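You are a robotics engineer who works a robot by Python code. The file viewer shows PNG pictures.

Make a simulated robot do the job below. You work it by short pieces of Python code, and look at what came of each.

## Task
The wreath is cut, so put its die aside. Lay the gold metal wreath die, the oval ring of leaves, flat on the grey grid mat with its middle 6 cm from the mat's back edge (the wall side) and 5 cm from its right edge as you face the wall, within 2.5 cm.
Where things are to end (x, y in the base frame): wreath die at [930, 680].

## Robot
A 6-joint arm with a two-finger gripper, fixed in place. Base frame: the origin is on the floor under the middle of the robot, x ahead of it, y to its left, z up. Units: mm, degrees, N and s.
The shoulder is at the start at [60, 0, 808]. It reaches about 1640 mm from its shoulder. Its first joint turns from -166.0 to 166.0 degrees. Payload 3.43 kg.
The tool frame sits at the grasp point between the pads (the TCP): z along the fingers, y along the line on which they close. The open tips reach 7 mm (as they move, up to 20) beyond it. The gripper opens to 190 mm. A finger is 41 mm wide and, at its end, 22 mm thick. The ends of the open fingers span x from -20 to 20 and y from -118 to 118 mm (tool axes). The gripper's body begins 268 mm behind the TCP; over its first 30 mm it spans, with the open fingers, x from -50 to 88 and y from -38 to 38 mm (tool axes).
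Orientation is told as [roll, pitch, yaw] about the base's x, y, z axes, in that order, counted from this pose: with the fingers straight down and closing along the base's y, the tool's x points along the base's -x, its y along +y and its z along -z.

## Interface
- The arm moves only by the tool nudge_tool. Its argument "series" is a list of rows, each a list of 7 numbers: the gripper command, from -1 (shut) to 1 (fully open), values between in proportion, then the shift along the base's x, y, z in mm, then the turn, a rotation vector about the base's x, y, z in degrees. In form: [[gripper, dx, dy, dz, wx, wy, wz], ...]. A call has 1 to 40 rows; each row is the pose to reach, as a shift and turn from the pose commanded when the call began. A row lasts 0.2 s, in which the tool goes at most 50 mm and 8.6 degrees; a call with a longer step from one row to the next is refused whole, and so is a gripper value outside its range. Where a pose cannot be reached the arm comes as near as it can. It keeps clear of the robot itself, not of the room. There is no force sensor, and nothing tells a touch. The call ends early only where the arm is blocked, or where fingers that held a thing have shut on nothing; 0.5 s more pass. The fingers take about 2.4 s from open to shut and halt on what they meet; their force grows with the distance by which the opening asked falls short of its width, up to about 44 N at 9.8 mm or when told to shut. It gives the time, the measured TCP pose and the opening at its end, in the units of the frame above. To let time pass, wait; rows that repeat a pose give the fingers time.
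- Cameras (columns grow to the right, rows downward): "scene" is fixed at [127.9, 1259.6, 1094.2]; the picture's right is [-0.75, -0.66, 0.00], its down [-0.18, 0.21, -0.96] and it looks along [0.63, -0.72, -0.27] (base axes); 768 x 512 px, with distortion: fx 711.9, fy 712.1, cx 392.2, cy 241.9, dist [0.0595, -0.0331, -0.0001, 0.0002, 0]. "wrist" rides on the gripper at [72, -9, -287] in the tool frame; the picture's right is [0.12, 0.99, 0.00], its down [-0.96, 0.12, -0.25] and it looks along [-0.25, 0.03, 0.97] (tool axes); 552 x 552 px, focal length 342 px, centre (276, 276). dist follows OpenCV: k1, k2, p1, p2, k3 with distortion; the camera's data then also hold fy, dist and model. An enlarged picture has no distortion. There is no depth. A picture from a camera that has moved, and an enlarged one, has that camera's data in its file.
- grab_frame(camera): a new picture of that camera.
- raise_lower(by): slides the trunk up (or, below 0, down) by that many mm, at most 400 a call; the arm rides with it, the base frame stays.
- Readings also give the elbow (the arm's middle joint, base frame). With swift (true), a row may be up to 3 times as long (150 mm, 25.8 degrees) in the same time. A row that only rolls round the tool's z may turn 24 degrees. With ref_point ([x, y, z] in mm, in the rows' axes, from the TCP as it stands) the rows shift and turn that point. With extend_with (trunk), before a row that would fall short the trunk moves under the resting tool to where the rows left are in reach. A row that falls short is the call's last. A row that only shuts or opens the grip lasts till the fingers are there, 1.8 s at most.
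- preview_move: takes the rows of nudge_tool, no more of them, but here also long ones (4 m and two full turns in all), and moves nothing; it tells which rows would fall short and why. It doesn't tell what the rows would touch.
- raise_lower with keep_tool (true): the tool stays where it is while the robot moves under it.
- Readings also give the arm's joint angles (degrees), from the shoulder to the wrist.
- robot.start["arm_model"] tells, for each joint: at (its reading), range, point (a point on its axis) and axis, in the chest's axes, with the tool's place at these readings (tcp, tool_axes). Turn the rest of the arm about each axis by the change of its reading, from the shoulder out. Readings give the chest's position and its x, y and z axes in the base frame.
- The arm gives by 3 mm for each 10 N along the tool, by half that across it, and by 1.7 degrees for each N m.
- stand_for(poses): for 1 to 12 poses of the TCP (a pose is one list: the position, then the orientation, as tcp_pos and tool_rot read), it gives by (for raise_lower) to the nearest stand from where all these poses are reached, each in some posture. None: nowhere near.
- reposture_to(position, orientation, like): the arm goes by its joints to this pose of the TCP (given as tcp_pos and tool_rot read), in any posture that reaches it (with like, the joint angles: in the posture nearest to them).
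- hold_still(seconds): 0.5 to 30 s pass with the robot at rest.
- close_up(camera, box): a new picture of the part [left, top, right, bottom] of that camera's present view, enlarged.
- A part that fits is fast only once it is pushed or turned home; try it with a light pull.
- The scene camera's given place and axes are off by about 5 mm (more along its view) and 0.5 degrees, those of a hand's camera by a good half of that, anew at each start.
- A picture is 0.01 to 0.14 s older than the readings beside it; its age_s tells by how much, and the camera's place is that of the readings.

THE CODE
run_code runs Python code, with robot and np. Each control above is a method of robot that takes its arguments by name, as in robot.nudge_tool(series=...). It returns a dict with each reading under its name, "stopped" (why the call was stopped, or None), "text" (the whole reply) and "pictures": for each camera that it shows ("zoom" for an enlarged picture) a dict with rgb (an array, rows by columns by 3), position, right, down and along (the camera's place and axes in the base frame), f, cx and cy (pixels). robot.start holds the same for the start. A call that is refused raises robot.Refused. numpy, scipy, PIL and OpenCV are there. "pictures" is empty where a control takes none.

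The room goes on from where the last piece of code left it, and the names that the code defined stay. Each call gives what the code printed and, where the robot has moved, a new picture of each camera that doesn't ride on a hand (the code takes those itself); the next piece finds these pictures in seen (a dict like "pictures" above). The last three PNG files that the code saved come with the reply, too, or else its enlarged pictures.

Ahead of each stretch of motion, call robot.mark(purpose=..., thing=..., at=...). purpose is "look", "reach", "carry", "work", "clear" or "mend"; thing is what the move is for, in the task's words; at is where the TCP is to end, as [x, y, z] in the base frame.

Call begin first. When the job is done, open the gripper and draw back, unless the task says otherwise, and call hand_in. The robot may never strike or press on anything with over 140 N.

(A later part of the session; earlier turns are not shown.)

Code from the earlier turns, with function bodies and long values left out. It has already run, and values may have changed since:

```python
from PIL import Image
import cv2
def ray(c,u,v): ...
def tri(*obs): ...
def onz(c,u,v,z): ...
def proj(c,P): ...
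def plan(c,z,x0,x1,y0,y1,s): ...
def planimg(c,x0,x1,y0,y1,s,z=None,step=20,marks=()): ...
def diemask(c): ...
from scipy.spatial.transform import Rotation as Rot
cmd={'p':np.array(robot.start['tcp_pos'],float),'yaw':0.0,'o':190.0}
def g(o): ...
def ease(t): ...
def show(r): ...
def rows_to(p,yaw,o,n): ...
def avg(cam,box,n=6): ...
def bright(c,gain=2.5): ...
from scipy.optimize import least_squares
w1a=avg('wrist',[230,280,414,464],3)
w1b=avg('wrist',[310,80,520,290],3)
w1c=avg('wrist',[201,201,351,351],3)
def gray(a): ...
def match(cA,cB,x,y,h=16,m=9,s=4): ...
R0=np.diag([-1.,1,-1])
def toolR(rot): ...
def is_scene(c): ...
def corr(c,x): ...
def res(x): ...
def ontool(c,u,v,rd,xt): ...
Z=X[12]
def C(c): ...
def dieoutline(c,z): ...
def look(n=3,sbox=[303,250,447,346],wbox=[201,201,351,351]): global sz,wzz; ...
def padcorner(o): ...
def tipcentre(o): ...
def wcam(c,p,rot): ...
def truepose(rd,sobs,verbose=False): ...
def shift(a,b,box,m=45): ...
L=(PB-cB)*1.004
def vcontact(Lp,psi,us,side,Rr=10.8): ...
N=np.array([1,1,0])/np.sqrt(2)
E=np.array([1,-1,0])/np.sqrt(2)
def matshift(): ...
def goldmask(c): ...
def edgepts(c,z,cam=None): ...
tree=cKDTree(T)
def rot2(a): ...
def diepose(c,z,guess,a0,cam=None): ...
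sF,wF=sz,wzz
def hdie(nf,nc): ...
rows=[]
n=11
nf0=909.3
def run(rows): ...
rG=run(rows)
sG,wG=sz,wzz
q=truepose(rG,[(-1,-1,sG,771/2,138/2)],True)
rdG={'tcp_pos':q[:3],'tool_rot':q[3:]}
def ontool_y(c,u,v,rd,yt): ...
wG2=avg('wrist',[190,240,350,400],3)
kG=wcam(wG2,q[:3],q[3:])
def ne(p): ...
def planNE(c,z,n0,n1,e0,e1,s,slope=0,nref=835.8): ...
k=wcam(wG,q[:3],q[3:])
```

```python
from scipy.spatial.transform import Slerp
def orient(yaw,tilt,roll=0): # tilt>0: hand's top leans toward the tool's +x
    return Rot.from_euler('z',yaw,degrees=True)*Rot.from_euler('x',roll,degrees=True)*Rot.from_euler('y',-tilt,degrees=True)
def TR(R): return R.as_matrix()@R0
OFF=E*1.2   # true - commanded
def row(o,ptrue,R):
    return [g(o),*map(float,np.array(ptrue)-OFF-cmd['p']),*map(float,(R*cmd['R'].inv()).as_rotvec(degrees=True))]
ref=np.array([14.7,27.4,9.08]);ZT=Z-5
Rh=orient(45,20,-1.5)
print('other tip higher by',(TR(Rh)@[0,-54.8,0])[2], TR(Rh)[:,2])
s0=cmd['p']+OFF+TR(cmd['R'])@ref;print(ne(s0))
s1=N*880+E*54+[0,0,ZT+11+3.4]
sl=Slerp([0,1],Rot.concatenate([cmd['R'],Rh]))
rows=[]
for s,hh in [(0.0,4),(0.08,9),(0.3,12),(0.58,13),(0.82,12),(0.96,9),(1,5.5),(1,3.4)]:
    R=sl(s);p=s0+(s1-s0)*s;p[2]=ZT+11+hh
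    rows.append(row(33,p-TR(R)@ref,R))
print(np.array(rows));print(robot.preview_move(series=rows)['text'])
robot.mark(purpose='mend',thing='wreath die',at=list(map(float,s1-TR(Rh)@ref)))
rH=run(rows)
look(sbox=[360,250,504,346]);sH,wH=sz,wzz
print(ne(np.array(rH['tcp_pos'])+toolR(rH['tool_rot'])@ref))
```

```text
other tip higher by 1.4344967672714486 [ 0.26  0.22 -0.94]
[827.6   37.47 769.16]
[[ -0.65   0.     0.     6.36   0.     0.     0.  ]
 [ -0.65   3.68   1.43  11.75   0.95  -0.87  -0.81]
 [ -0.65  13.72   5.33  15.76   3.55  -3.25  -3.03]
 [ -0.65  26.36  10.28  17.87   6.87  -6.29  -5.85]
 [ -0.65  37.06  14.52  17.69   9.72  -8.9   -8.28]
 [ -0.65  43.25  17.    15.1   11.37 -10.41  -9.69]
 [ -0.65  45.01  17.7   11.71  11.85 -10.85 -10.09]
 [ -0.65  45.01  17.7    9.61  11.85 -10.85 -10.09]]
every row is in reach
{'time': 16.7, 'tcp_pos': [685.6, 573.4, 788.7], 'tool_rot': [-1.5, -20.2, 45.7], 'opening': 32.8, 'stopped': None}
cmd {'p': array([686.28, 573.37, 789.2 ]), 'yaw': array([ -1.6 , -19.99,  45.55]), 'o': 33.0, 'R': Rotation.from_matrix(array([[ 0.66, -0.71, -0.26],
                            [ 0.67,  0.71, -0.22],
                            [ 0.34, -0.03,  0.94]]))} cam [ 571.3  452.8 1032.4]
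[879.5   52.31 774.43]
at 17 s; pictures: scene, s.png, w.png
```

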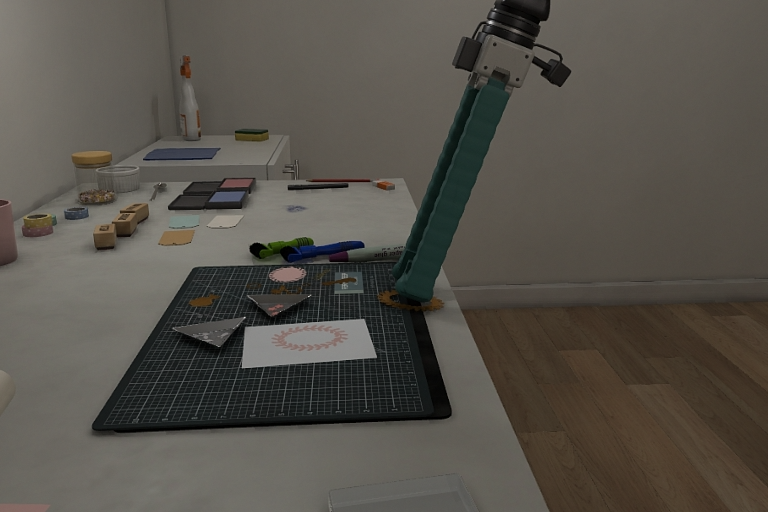

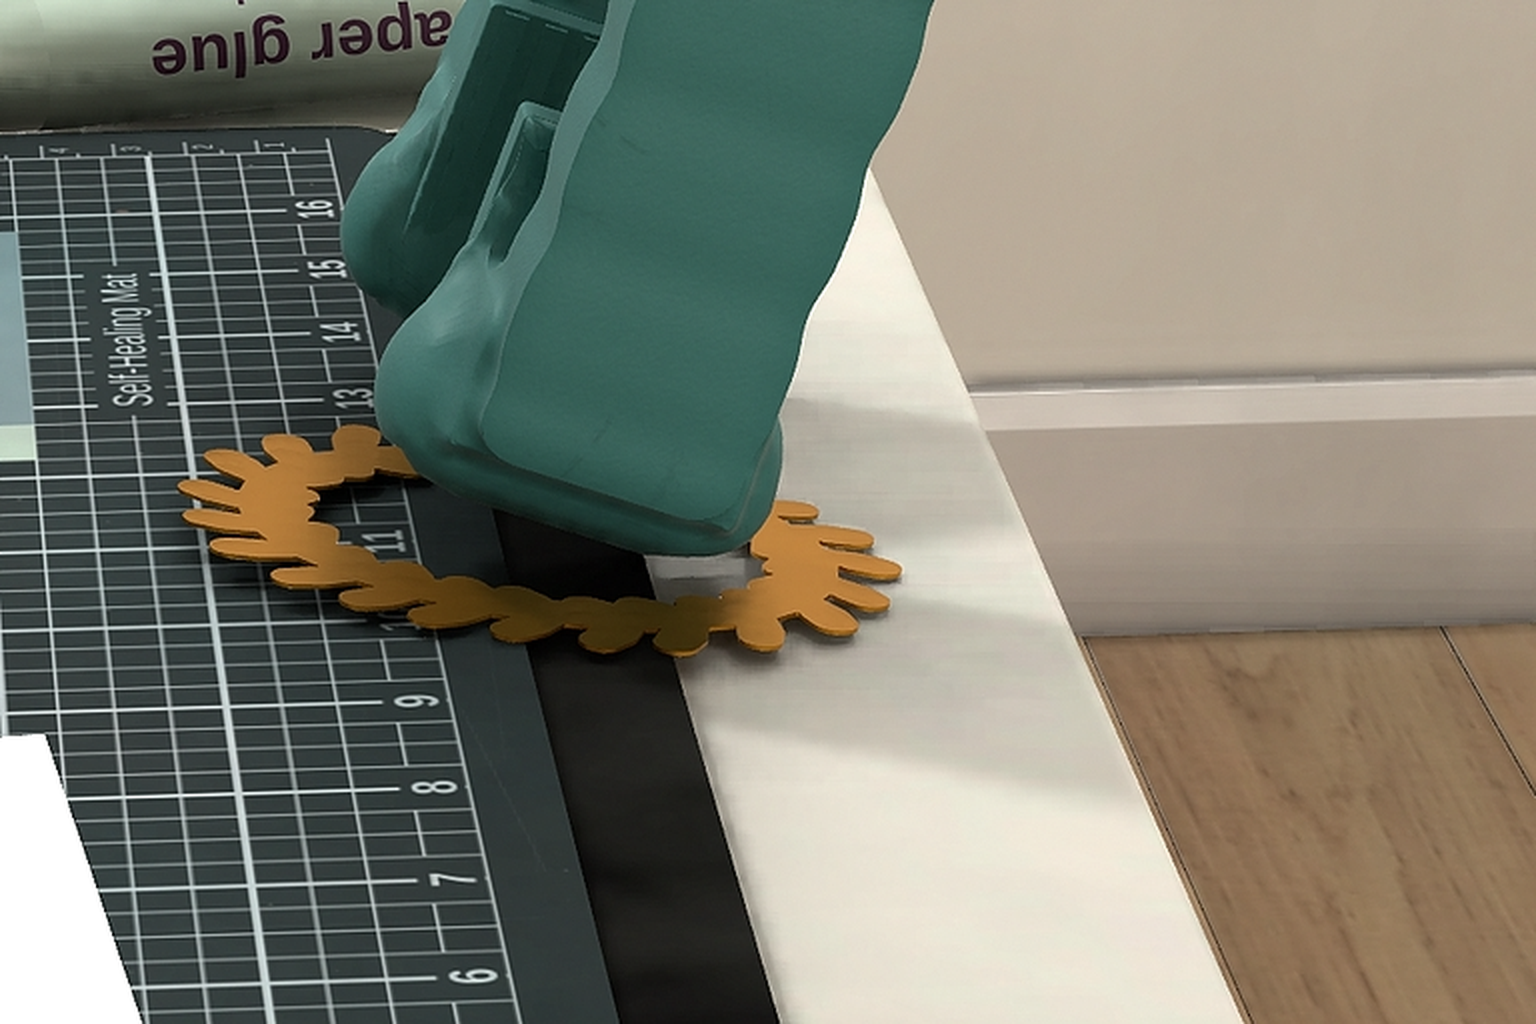

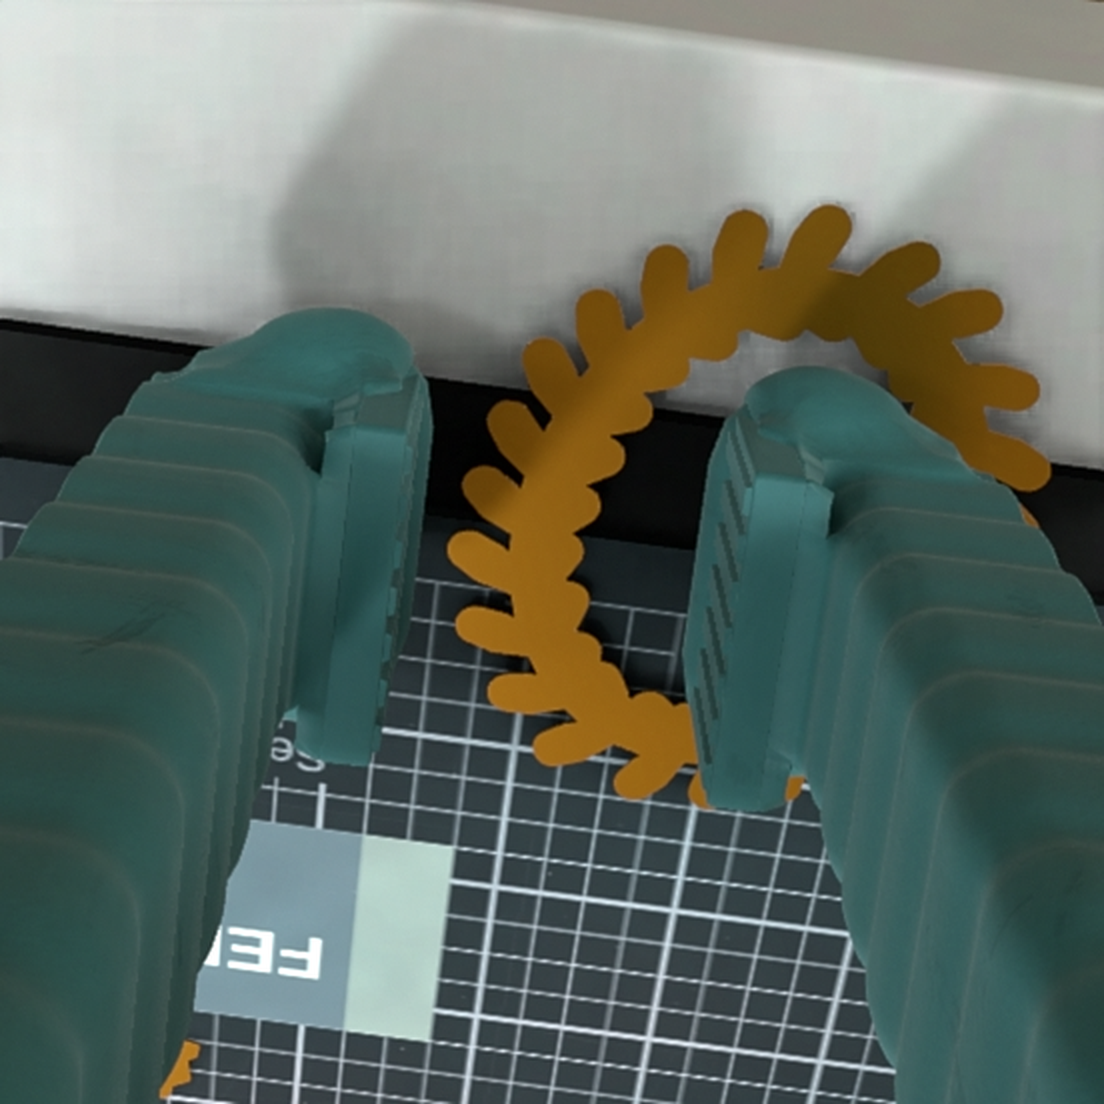

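```python
rows=[]
for ns,hh in [(878.5,1.2),(874.5,-0.6),(868,-1.3),(860,-1.4),(851,-1.4),(843,-1.4),(836.5,-1.4),(832.5,-1.6),(831,-1.8)]:
    p=N*ns+E*55+[0,0,ZT+11+hh]
    rows.append(row(33,p-TR(Rh)@ref,Rh))
robot.mark(purpose='work',thing='wreath die',at=list(map(float,p-TR(Rh)@ref)))
rI=run(rows)
look(sbox=[380,250,524,346]);sI,wI=sz,wzz
print(ne(np.array(rI['tcp_pos'])+toolR(rI['tool_rot'])@ref))
matshift()
dI=diepose(wI,ZT+2,N*852+E*55,57)
```

```text
{'time': 18.8, 'tcp_pos': [653.3, 536.6, 783.8], 'tool_rot': [-1.3, -20.3, 45.5], 'opening': 32.8, 'stopped': None}
cmd {'p': array([652.34, 538.02, 784.  ]), 'yaw': array([ -1.6 , -19.99,  45.55]), 'o': 33.0, 'R': Rotation.from_matrix(array([[ 0.66, -0.71, -0.26],
                            [ 0.67,  0.71, -0.22],
                            [ 0.34, -0.03,  0.94]]))} cam [ 537.   415.9 1028.8]
[830.73  55.42 769.6 ]
mat shift [(array([-0.09, -0.2 ]), 1.0), (array([-0.09, -0.23]), 1.0), (array([-0.1 , -0.18]), 1.0), (array([-0.13, -0.16]), 0.98), (array([-0.1 , -0.25]), 0.99)]
die [643.1  562.59  59.53] n 852.5 e 56.9 med 0.96
at 19 s; pictures: scene, s.png, w.png
```

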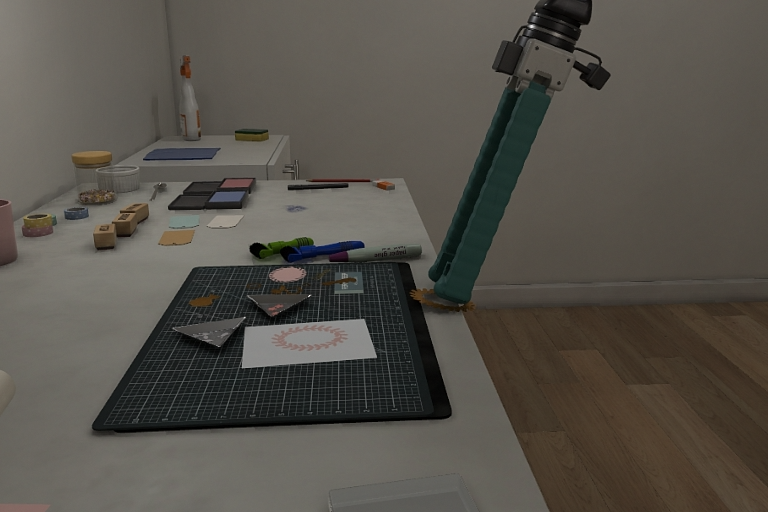

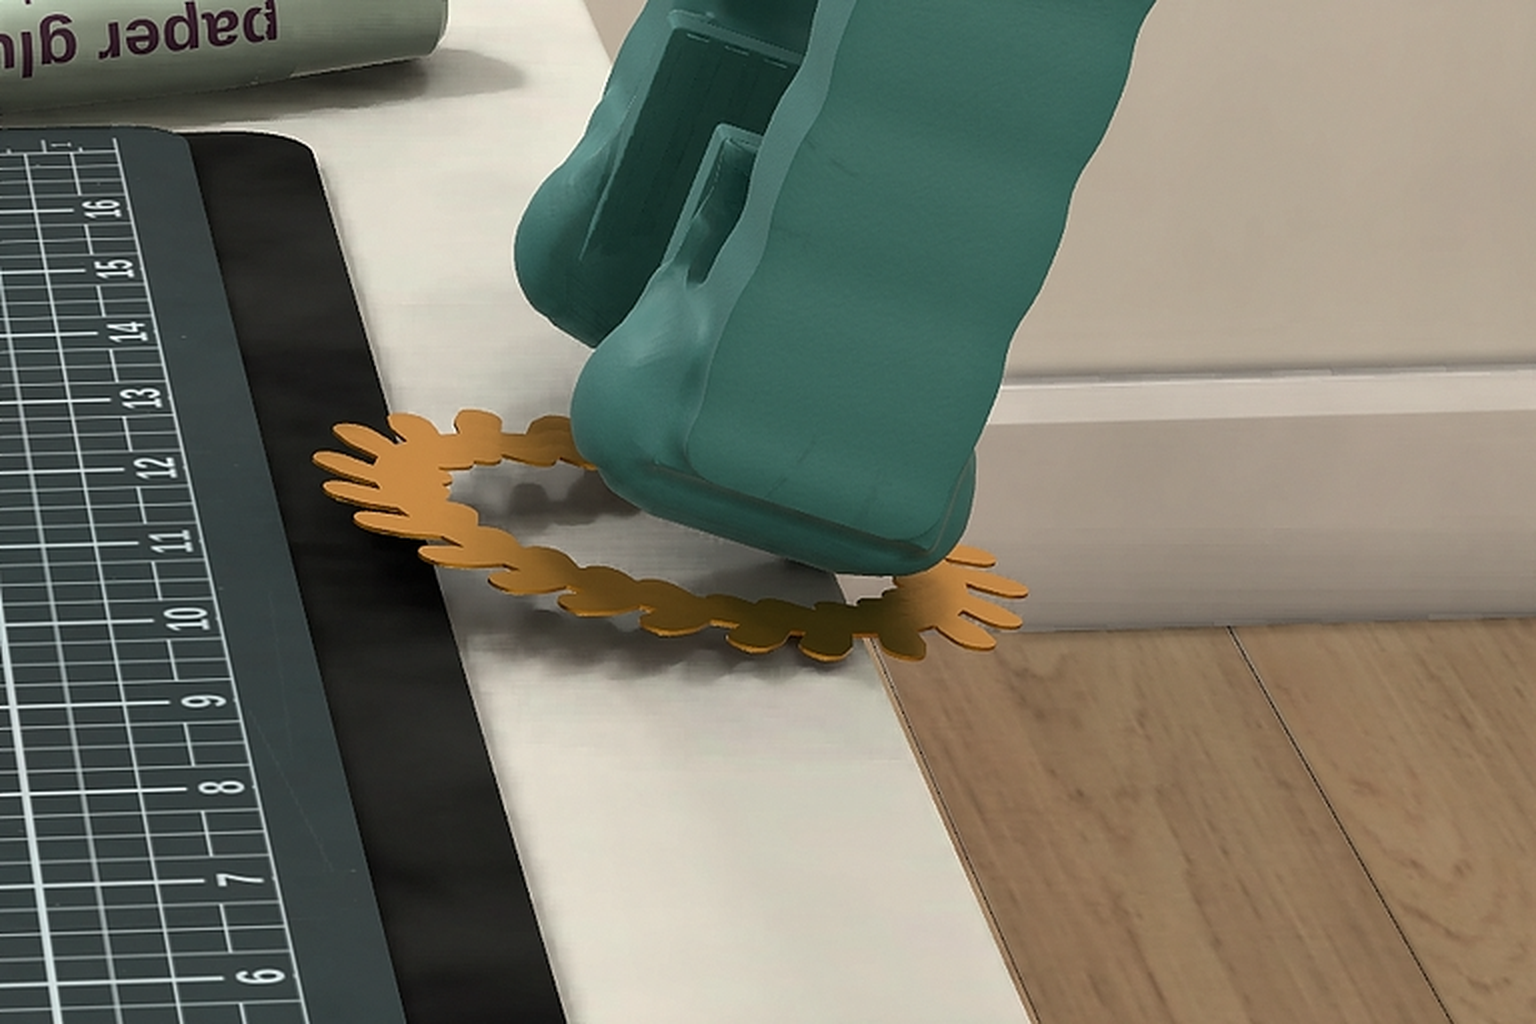

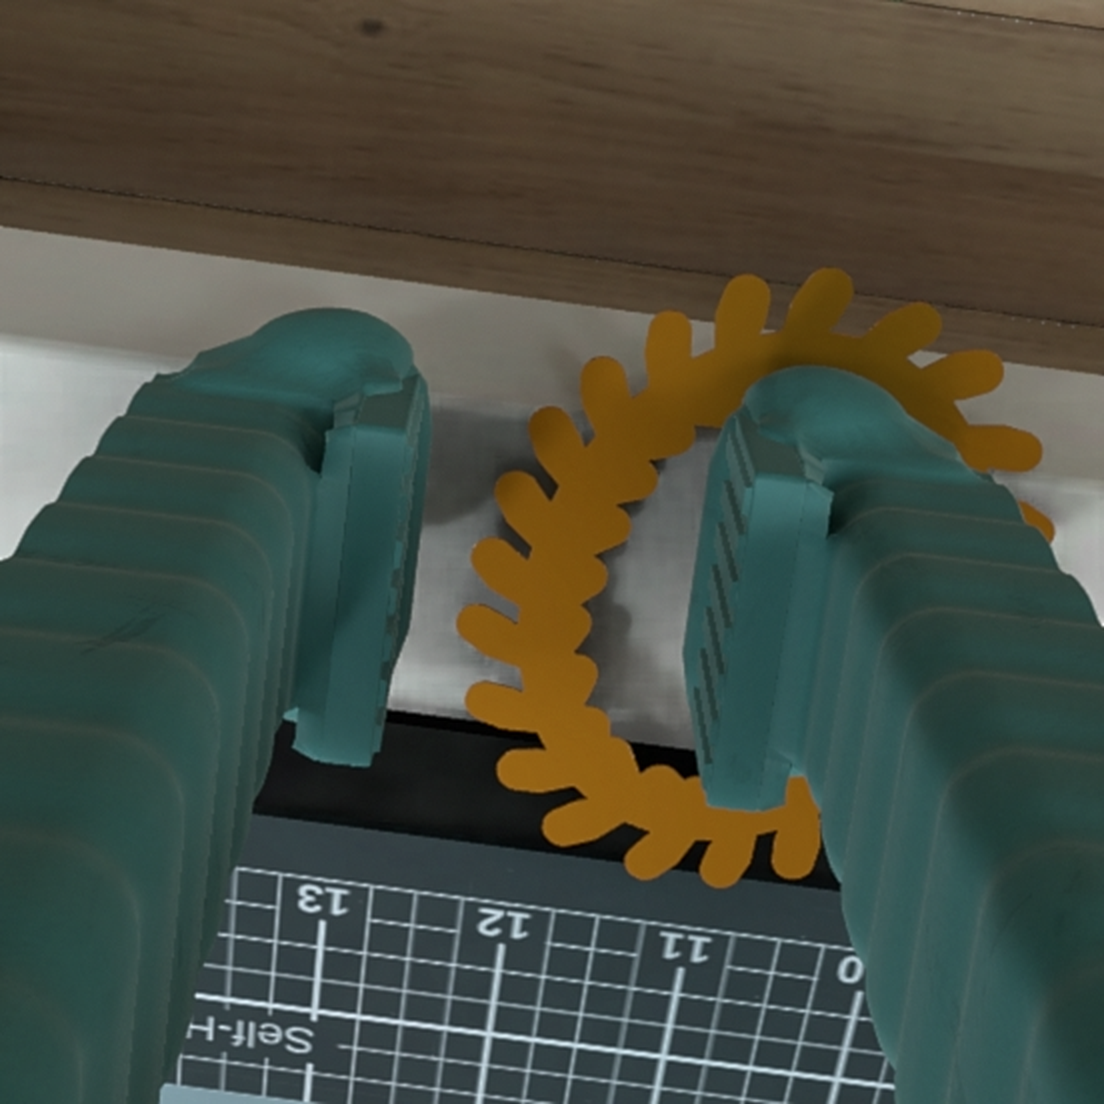

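```python
refg=np.array([-14.7,0,8.7])   # midway between the inner ends of the round tips
Rg=orient(45,12,0)
p0=cmd['p']+OFF
p1=N*820.5+E*55+[0,0,ZT+11+5]-TR(Rg)@refg
sl=Slerp([0,1],Rot.concatenate([cmd['R'],Rg]))
rows=[]
for s,dz,o in [(0,1.5,33),(0,4,33),(0.03,9,33),(0.25,12,50),(0.6,10,68),(0.88,5,76),(1,0,76)]:
    R=sl(s);p=p0+(p1-p0)*s+[0,0,dz];rows.append(row(o,p,R))
    print(ne(p+TR(R)@ref)-[0,0,ZT+11])
robot.mark(purpose='reach',thing='wreath die',at=list(map(float,p1-[0,0,16])))
rJ=run(rows)
look(sbox=[390,250,534,346],wbox=[191,221,361,391]);sJ,wJ=sz,wzz
print(ne(np.array(rJ['tcp_pos'])+toolR(rJ['tool_rot'])@refg))
```

```text
[831.   55.   -0.3]
[831.   55.    2.2]
[829.82  54.18   7.21]
[821.18  48.14  10.25]
[807.45  38.55   8.36]
[796.51  30.88   3.46]
[791.82  27.6   -1.48]
{'time': 20.8, 'tcp_pos': [608.9, 529.4, 782.6], 'tool_rot': [-0.4, -11.9, 45.1], 'opening': 75.7, 'stopped': None}
cmd {'p': array([606.78, 530.69, 781.98]), 'yaw': array([ -0., -12.,  45.]), 'o': 76.0, 'R': Rotation.from_matrix(array([[ 0.69, -0.71, -0.15],
                            [ 0.69,  0.71, -0.15],
                            [ 0.21,  0.  ,  0.98]]))} cam [ 521.5  431.6 1048.4]
[821.08  56.25 777.12]
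at 21 s; pictures: scene, s.png, w.png
```

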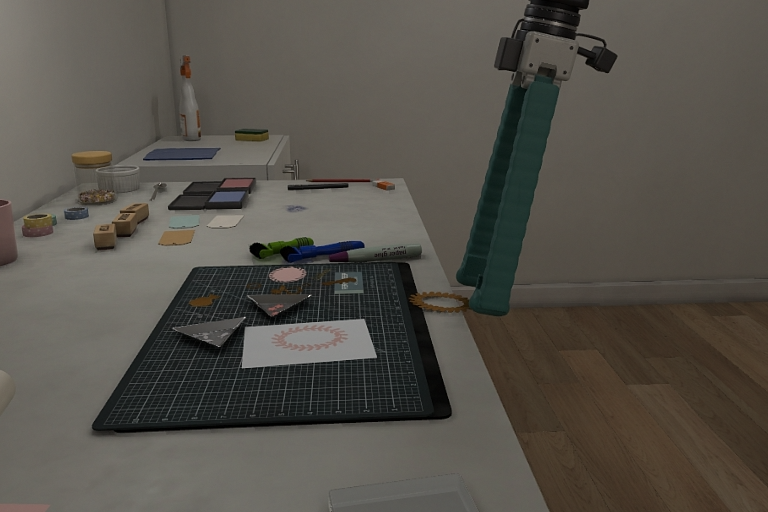

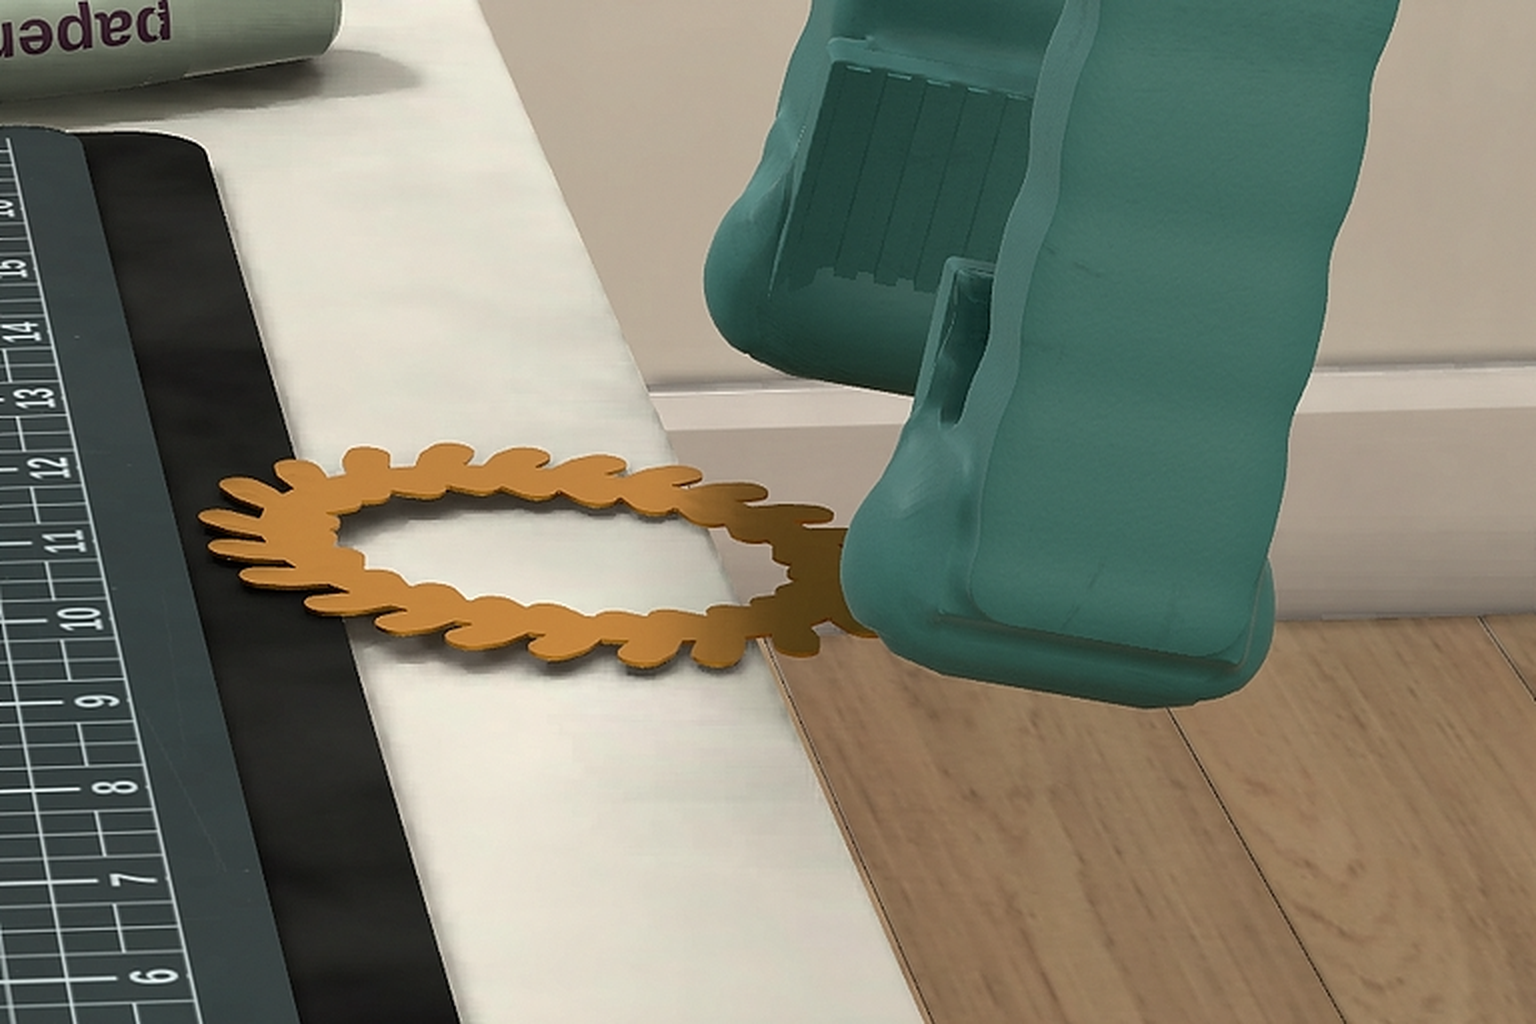

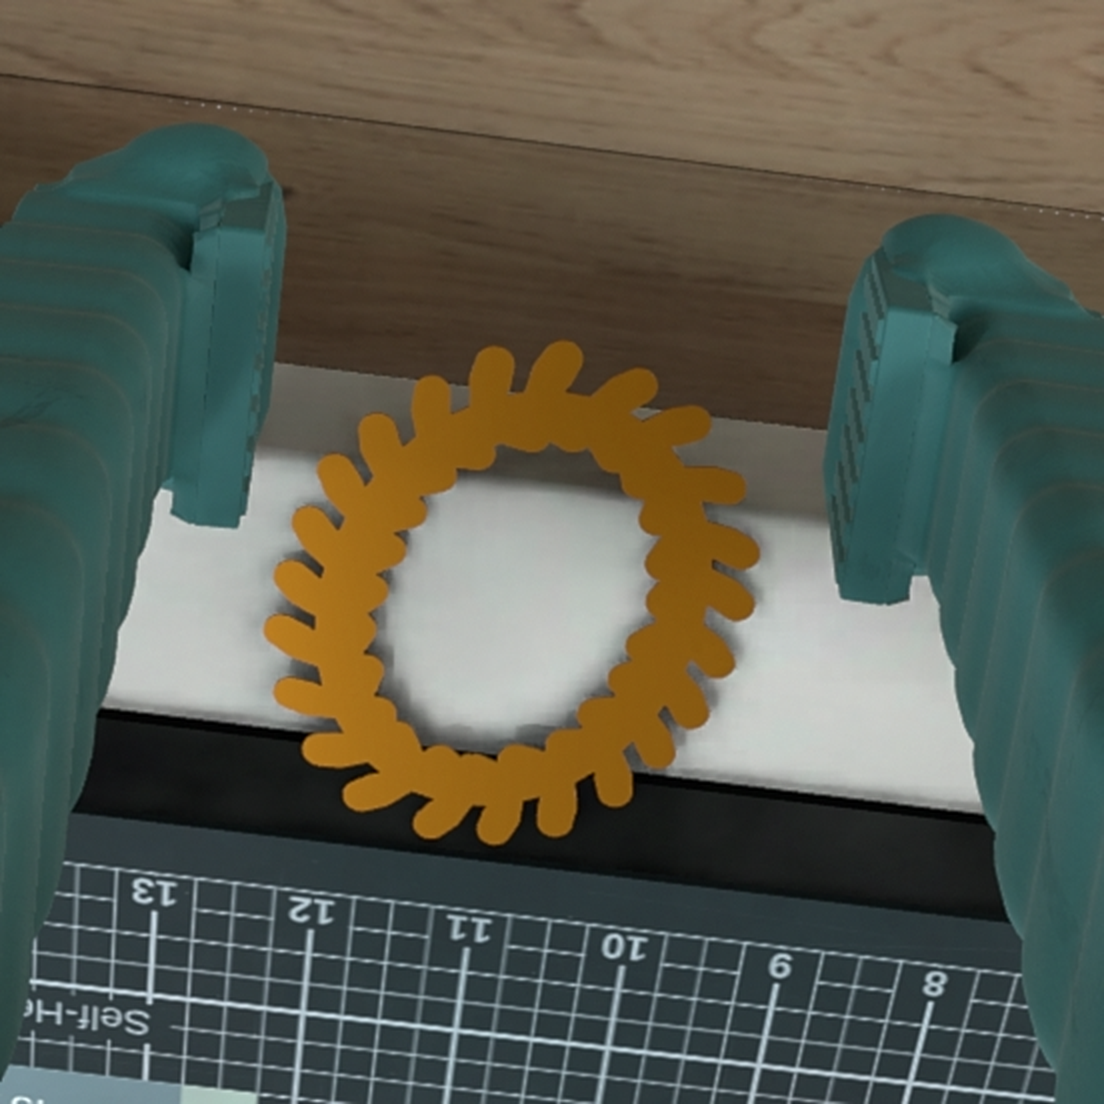

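```python
def truepose(rd,sobs,box=[130,200,422,492],verbose=False):
    c=avg('wrist',box,2);cc=wcam(c,rd['tcp_pos'],rd['tool_rot']);obs=[]
    for x,y,rf in [(790,590,w1a),(808,562,w1a),(775,625,w1c),(835,600,w1a),(858,635,w1a),(885,600,w1a),(897,625,w1a),(596,748,w1b),(678,680,w1b),(686,850,w1b),(690,770,w1b),(660,750,w1b),(765,580,w1c)]:
        p,mx=match(C(rf),cc,x,y,m=3)
        if verbose: print(x,y,p,mx)
        if mx>0.85: obs.append(([x-0.1,y-0.2,Z],proj(cc,p)))
    b,cz=padcorner(rd['opening'])
    def f(q):
        k=wcam(c,q[:3],q[3:]);r=[(q[:3]-rd['tcp_pos'])/1.0,(q[3:]-rd['tool_rot'])/0.2]
        r+=[(proj(k,P)-uv)/0.3 for P,uv in obs]
        for sx,sy,s,u,v in sobs: r.append((proj(C(s),q[:3]+toolR(q[3:])@[sx*18.43,sy*b,cz])-[u,v])/1.2)
        return np.concatenate(r)
    s=least_squares(f,np.r_[rd['tcp_pos'],rd['tool_rot']]);print('pose',s.x,'n',len(obs),'rms',np.sqrt(np.mean(s.fun**2)).round(2))
    return s.x
qJ=truepose(rJ,[(-1,-1,sJ,834/2,62/2)],verbose=True)
print('sphere mid',ne(qJ[:3]+toolR(qJ[3:])@refg))
kJ=wcam(wJ,qJ[:3],qJ[3:])
print('table edge',[ne(onz(kJ,u/2,v/2,ZT)) for u,v in [(270,450),(810,522)]],'black',[ne(onz(kJ,u/2,v/2,ZT+3)) for u,v in [(110,718),(970,824)]])
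def edgepix(c):
    m,hsv=goldmask(c)
    fing=cv2.morphologyEx(((hsv[...,0]>70)&(hsv[...,0]<98)&(hsv[...,1]>85)&(hsv[...,2]>45)).astype(np.uint8),cv2.MORPH_OPEN,np.ones((7,7)))
    fing=cv2.dilate(fing,np.ones((11,11)))
    cs,_=cv2.findContours(m,cv2.RETR_LIST,cv2.CHAIN_APPROX_NONE)
    uv=np.concatenate([k[:,0] for k in cs if len(k)>60]);return uv[fing[uv[:,1],uv[:,0]]==0]
def die3d(views,x0):
    RR=[]
    for c,k in views:
        uv=edgepix(c)[::2];RR.append((k['position'],np.array([ray(k,u,v)[1] for u,v in uv])))
    def f(x):
        M=(Rot.from_rotvec(E*x[4]+N*x[5],degrees=True)*Rot.from_euler('z',x[3],degrees=True)).as_matrix();r=[]
        for o,D in RR:
            o=(o-x[:3])@M;d=D@M;P=o[:2]-d[:,:2]*(o[2]/d[:,2:]);r.append(tree.query(P)[0])
        return np.concatenate(r)
    s=least_squares(f,x0,loss='cauchy',f_scale=0.6);print('die3d',s.x,ne(s.x[:3]),'med',np.median(s.fun).round(2));return s.x
dJ=die3d([(wJ,kJ),(sJ,C(sJ))],np.r_[N*851.5+E*57+[0,0,ZT+2],59.5,3.5,0])
for yaw in (39,41,43,45,47,49):
    psi=180+yaw-dJ[3]
    print(yaw,[(u,[(round(float(vcontact(L,psi,u,s)[0]),1),round(float(vcontact(L,psi,u,s)[2]))) for s in(1,-1)]) for u in (27,28,29,30,31,32,34)])
Image.fromarray(planNE(kJ,ZT+1,790,920,0,130,8,slope=3/48.8,nref=835.2)).save('p0.png')
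```

```text
790 590 None 0
808 562 None 0
775 625 [775.03 622.71 765.52] 0.987098753452301
835 600 None 0
858 635 None 0
885 600 None 0
897 625 None 0
596 748 None 0
678 680 [679.04 678.11 765.52] 0.9534637331962585
686 850 None 0
690 770 [691.84 769.09 765.52] 0.9625859260559082
660 750 None 0
765 580 None 0
pose [607.72 530.26 783.47  -0.79 -11.88  45.33] n 3 rms 1.0
sphere mid [820.85  54.8  777.98]
table edge [array([835.38,  93.73, 760.52]), array([836.24,  13.76, 760.52])] black [array([884.2 , 114.81, 763.52]), array([884.66, -19.81, 763.52])]
die3d [644.6  565.34 762.78  58.9    3.37   0.16] [855.56  56.04 762.78] med 0.26
39 [(27, [(40.4, 44), (38.3, 11)]), (28, [(39.9, 2), (38.0, 17)]), (29, [(39.8, 8), (37.6, 22)]), (30, [(39.7, 13), (37.2, 28)]), (31, [(39.4, 19), (36.6, 31)]), (32, [(39.0, 20), (35.9, 38)]), (34, [(38.1, 32), (34.0, 47)])]
41 [(27, [(40.9, 2), (38.3, 49)]), (28, [(40.8, 8), (37.4, 12)]), (29, [(40.6, 13), (37.1, 17)]), (30, [(40.3, 19), (36.7, 23)]), (31, [(40.0, 20), (36.3, 29)]), (32, [(39.6, 26), (35.7, 32)]), (34, [(38.3, 39), (34.1, 45)])]
43 [(27, [(41.7, 8), (38.7, 42)]), (28, [(41.5, 14), (37.7, 50)]), (29, [(41.2, 15), (36.5, 53)]), (30, [(40.9, 21), (36.2, 18)]), (31, [(40.5, 26), (35.8, 23)]), (32, [(39.9, 32), (35.3, 29)]), (34, [(38.3, 40), (34.0, 39)])]
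45 [(27, [(42.3, 14), (38.9, 35)]), (28, [(42.1, 15), (38.1, 42)]), (29, [(41.8, 21), (37.0, 49)]), (30, [(41.3, 27), (35.8, 52)]), (31, [(40.8, 33), (35.2, 18)]), (32, [(40.0, 40), (34.8, 24)]), (34, [(38.3, 46), (33.6, 33)])]
47 [(27, [(42.9, 16), (38.8, 31)]), (28, [(42.6, 22), (38.1, 35)]), (29, [(42.1, 28), (37.3, 41)]), (30, [(41.5, 34), (36.3, 49)]), (31, [(40.8, 37), (35.0, 54)]), (32, [(40.0, 40), (34.1, 19)]), (34, [(37.8, 55), (33.2, 31)])]
49 [(27, [(43.3, 23), (38.6, 29)]), (28, [(42.9, 28), (38.1, 31)]), (29, [(42.2, 35), (37.4, 38)]), (30, [(41.5, 36), (36.6, 41)]), (31, [(40.8, 40), (35.6, 49)]), (32, [(39.8, 48), (34.2, 56)]), (34, [(38.2, 9), (32.6, 26)])]
at 21 s; pictures: p0.png
```

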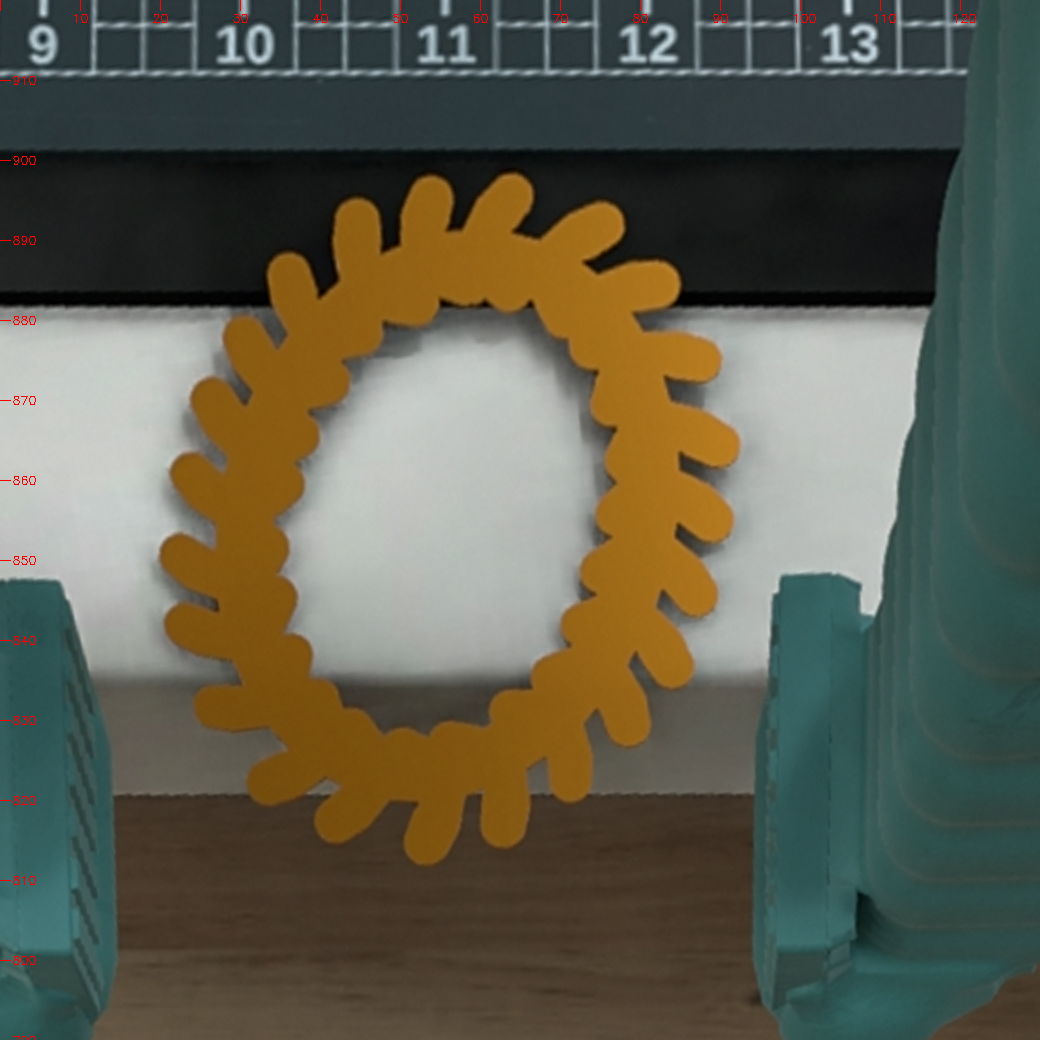

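```python
OFF=E*1.2+N*0.35+np.array([0,0,1.1])
Rg2=orient(47.7,12,0.4);refg=np.array([-14.7,0,8.9])
p0=cmd['p']+OFF
p1=N*821.4+E*55.6+[0,0,ZT-0.4]-TR(Rg2)@refg
sl=Slerp([0,1],Rot.concatenate([cmd['R'],Rg2]))
rows=[row(o,p0+(p1-p0)*ease(i/5),sl(ease(i/5))) for i,o in zip(range(1,6),(64,58,58,58,58))]
robot.mark(purpose='reach',thing='wreath die',at=list(map(float,p1)))
rK=run(rows)
look(sbox=[390,255,534,351],wbox=[191,221,361,391]);sK,wK=sz,wzz
print(ne(np.array(rK['tcp_pos'])+toolR(rK['tool_rot'])@refg))
```

```text
{'time': 22.2, 'tcp_pos': [610.0, 529.3, 764.4], 'tool_rot': [0.6, -11.9, 47.5], 'opening': 57.6, 'stopped': None}
cmd {'p': array([608.14, 530.07, 764.67]), 'yaw': array([  0.41, -12.  ,  47.61]), 'o': 58.0, 'R': Rotation.from_matrix(array([[ 0.66, -0.74, -0.13],
                            [ 0.72,  0.67, -0.16],
                            [ 0.21,  0.01,  0.98]]))} cam [ 531.3  424.4 1030.5]
[821.81  56.26 758.72]
at 22 s; pictures: scene, s.png, w.png
```

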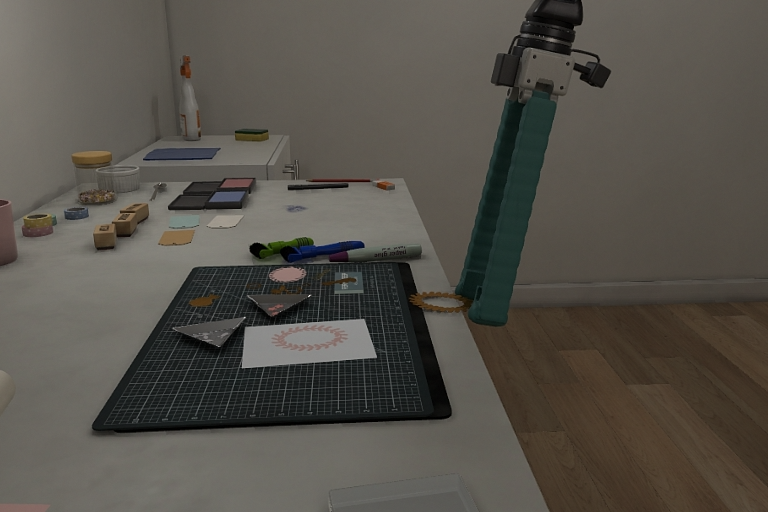

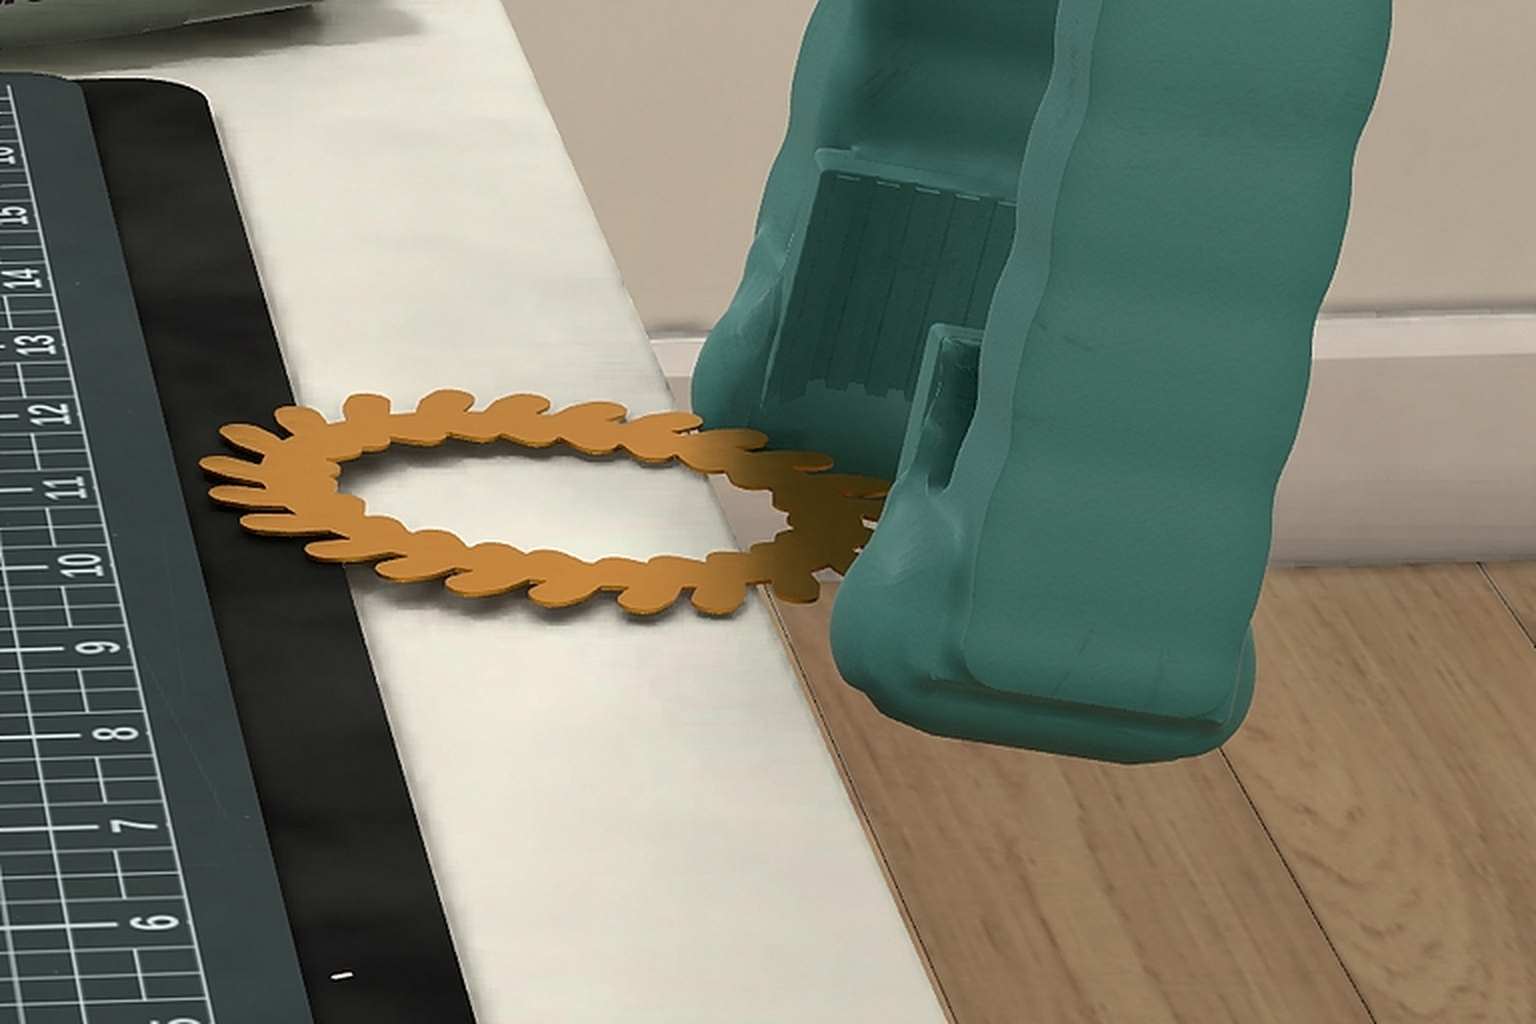

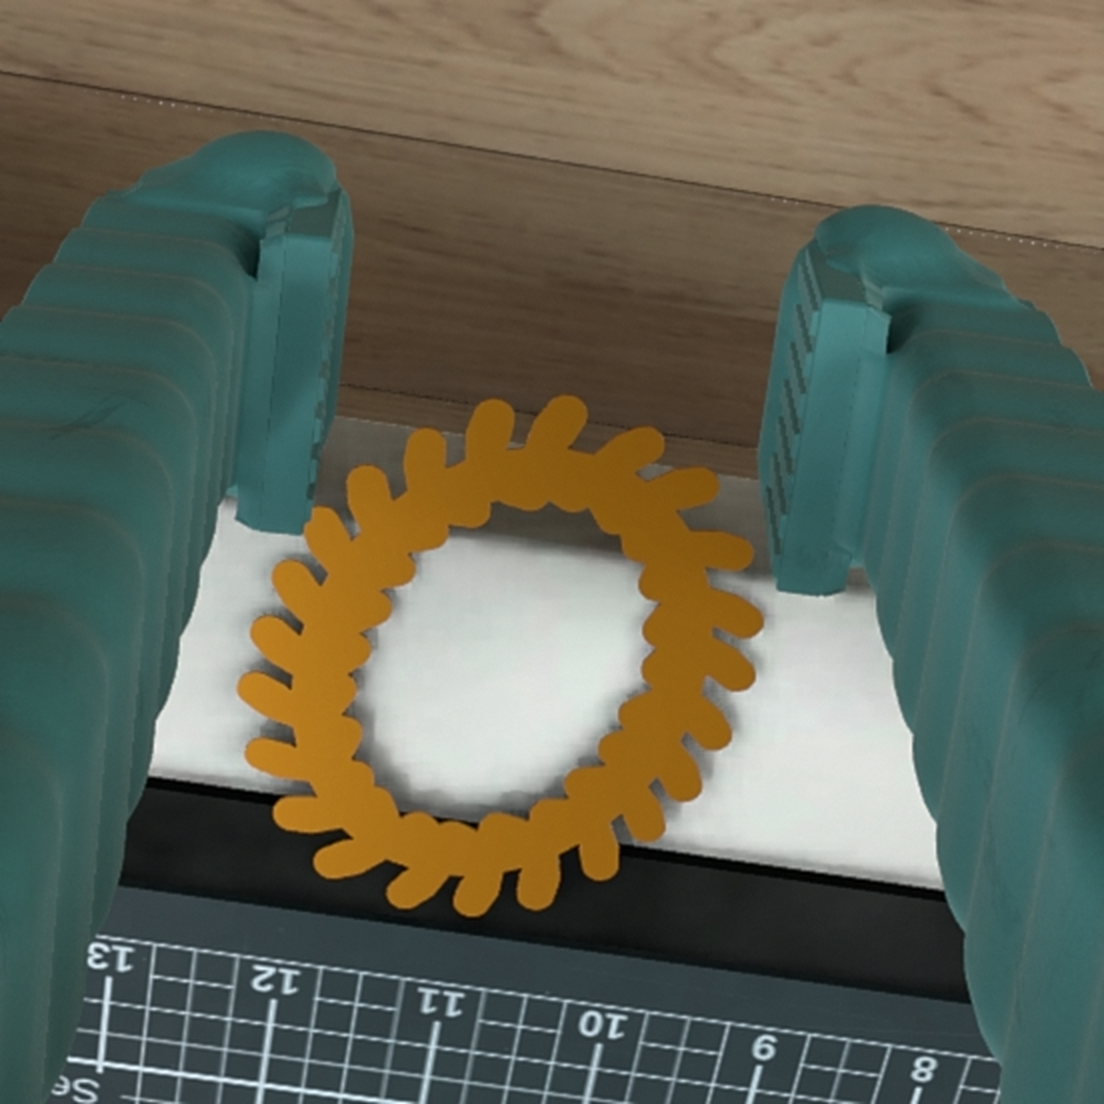

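```python
qK=truepose(rK,[(-1,-1,sK,822/2,171/2)],box=[130,230,422,522])
for sy in(-1,1): print('sphere',sy,ne(qK[:3]+toolR(qK[3:])@[-14.7,sy*39.9,8.7]),2*proj(C(sK),qK[:3]+toolR(qK[3:])@[-14.7,sy*39.9,8.7]))
kK=wcam(wK,qK[:3],qK[3:]);dK=die3d([(wK,kK),(sK,C(sK))],dJ)
im=cv2.resize(bright(sK,1.8),(1536,1024),interpolation=cv2.INTER_CUBIC)
for sy in(-1,1):
  for sx in(-1,1):
    P=qK[:3]+toolR(qK[3:])@[sx*14.7,sy*39.9,8.7];uv=2*proj(C(sK),P)
    cv2.circle(im,(int(uv[0]),int(uv[1])),int(2*sK['f']*11/((P-sK['position'])@sK['along'])),(255,0,0),1)
Image.fromarray(im).save('s.png')
```

```text
pose [609.29 529.71 765.48   0.2  -11.77  47.58] n 3 rms 0.95
sphere -1 [823.36  95.37 759.83] [769.93 400.82]
sphere 1 [819.72  15.66 760.09] [911.87 635.99]
die3d [644.75 565.28 762.71  58.94   3.46   0.16] [855.61  56.19 762.71] med 0.25
at 22 s; pictures: s.png
```

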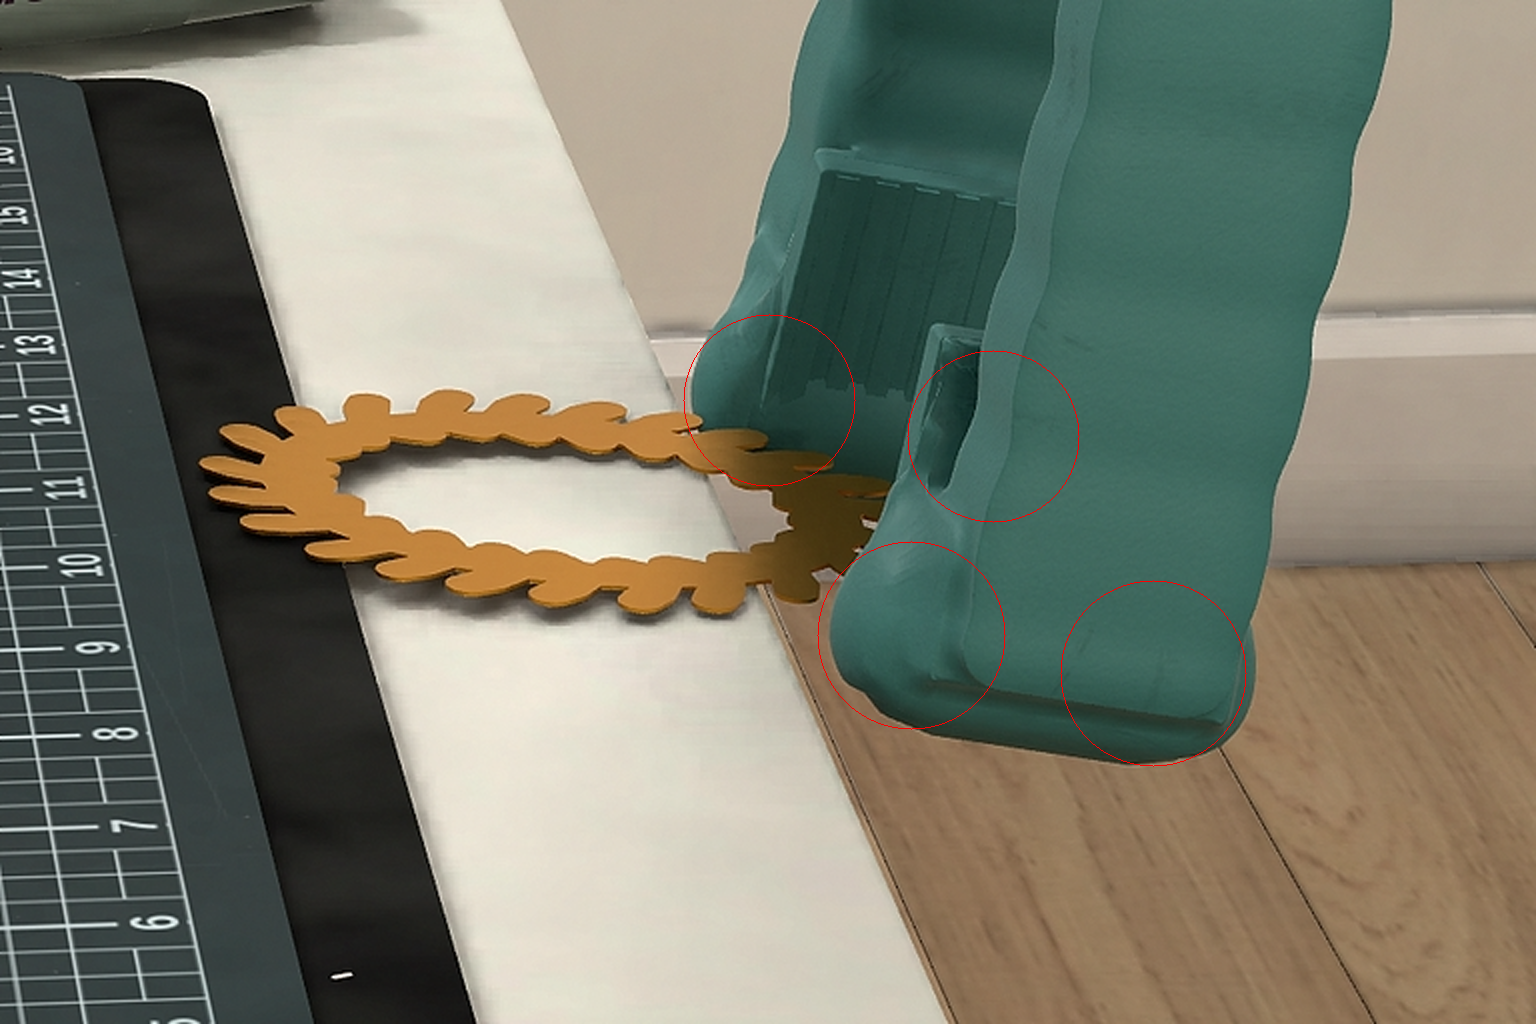

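```python
d=N*1.0+E*0.2
rows=[[g(o),float(d[0]),float(d[1]),0,0,0,0] for o in (54,50,46,42,42)]
rL=run(rows)
look(sbox=[390,255,534,351],wbox=[191,221,361,391]);sL,wL=sz,wzz
qL=truepose(rL,[],box=[130,230,422,522])
kL=wcam(wL,qL[:3],qL[3:]);dL=die3d([(wL,kL),(sL,C(sL))],dK)
```

```text
{'time': 23.6, 'tcp_pos': [610.0, 529.8, 765.2], 'tool_rot': [0.6, -11.8, 47.5], 'opening': 41.6, 'stopped': None}
cmd {'p': array([608.99, 530.64, 764.67]), 'yaw': array([  0.41, -12.  ,  47.61]), 'o': 42.00000000000001, 'R': Rotation.from_matrix(array([[ 0.66, -0.74, -0.13],
                            [ 0.72,  0.67, -0.16],
                            [ 0.21,  0.01,  0.98]]))} cam [ 532.   427.  1030.9]
pose [610.63 530.6  765.51   0.48 -11.53  47.86] n 2 rms 1.06
die3d [646.88 568.22 762.89  64.99   3.49   0.19] [859.21  55.63 762.89] med 0.33
at 24 s; pictures: scene, s.png, w.png
```

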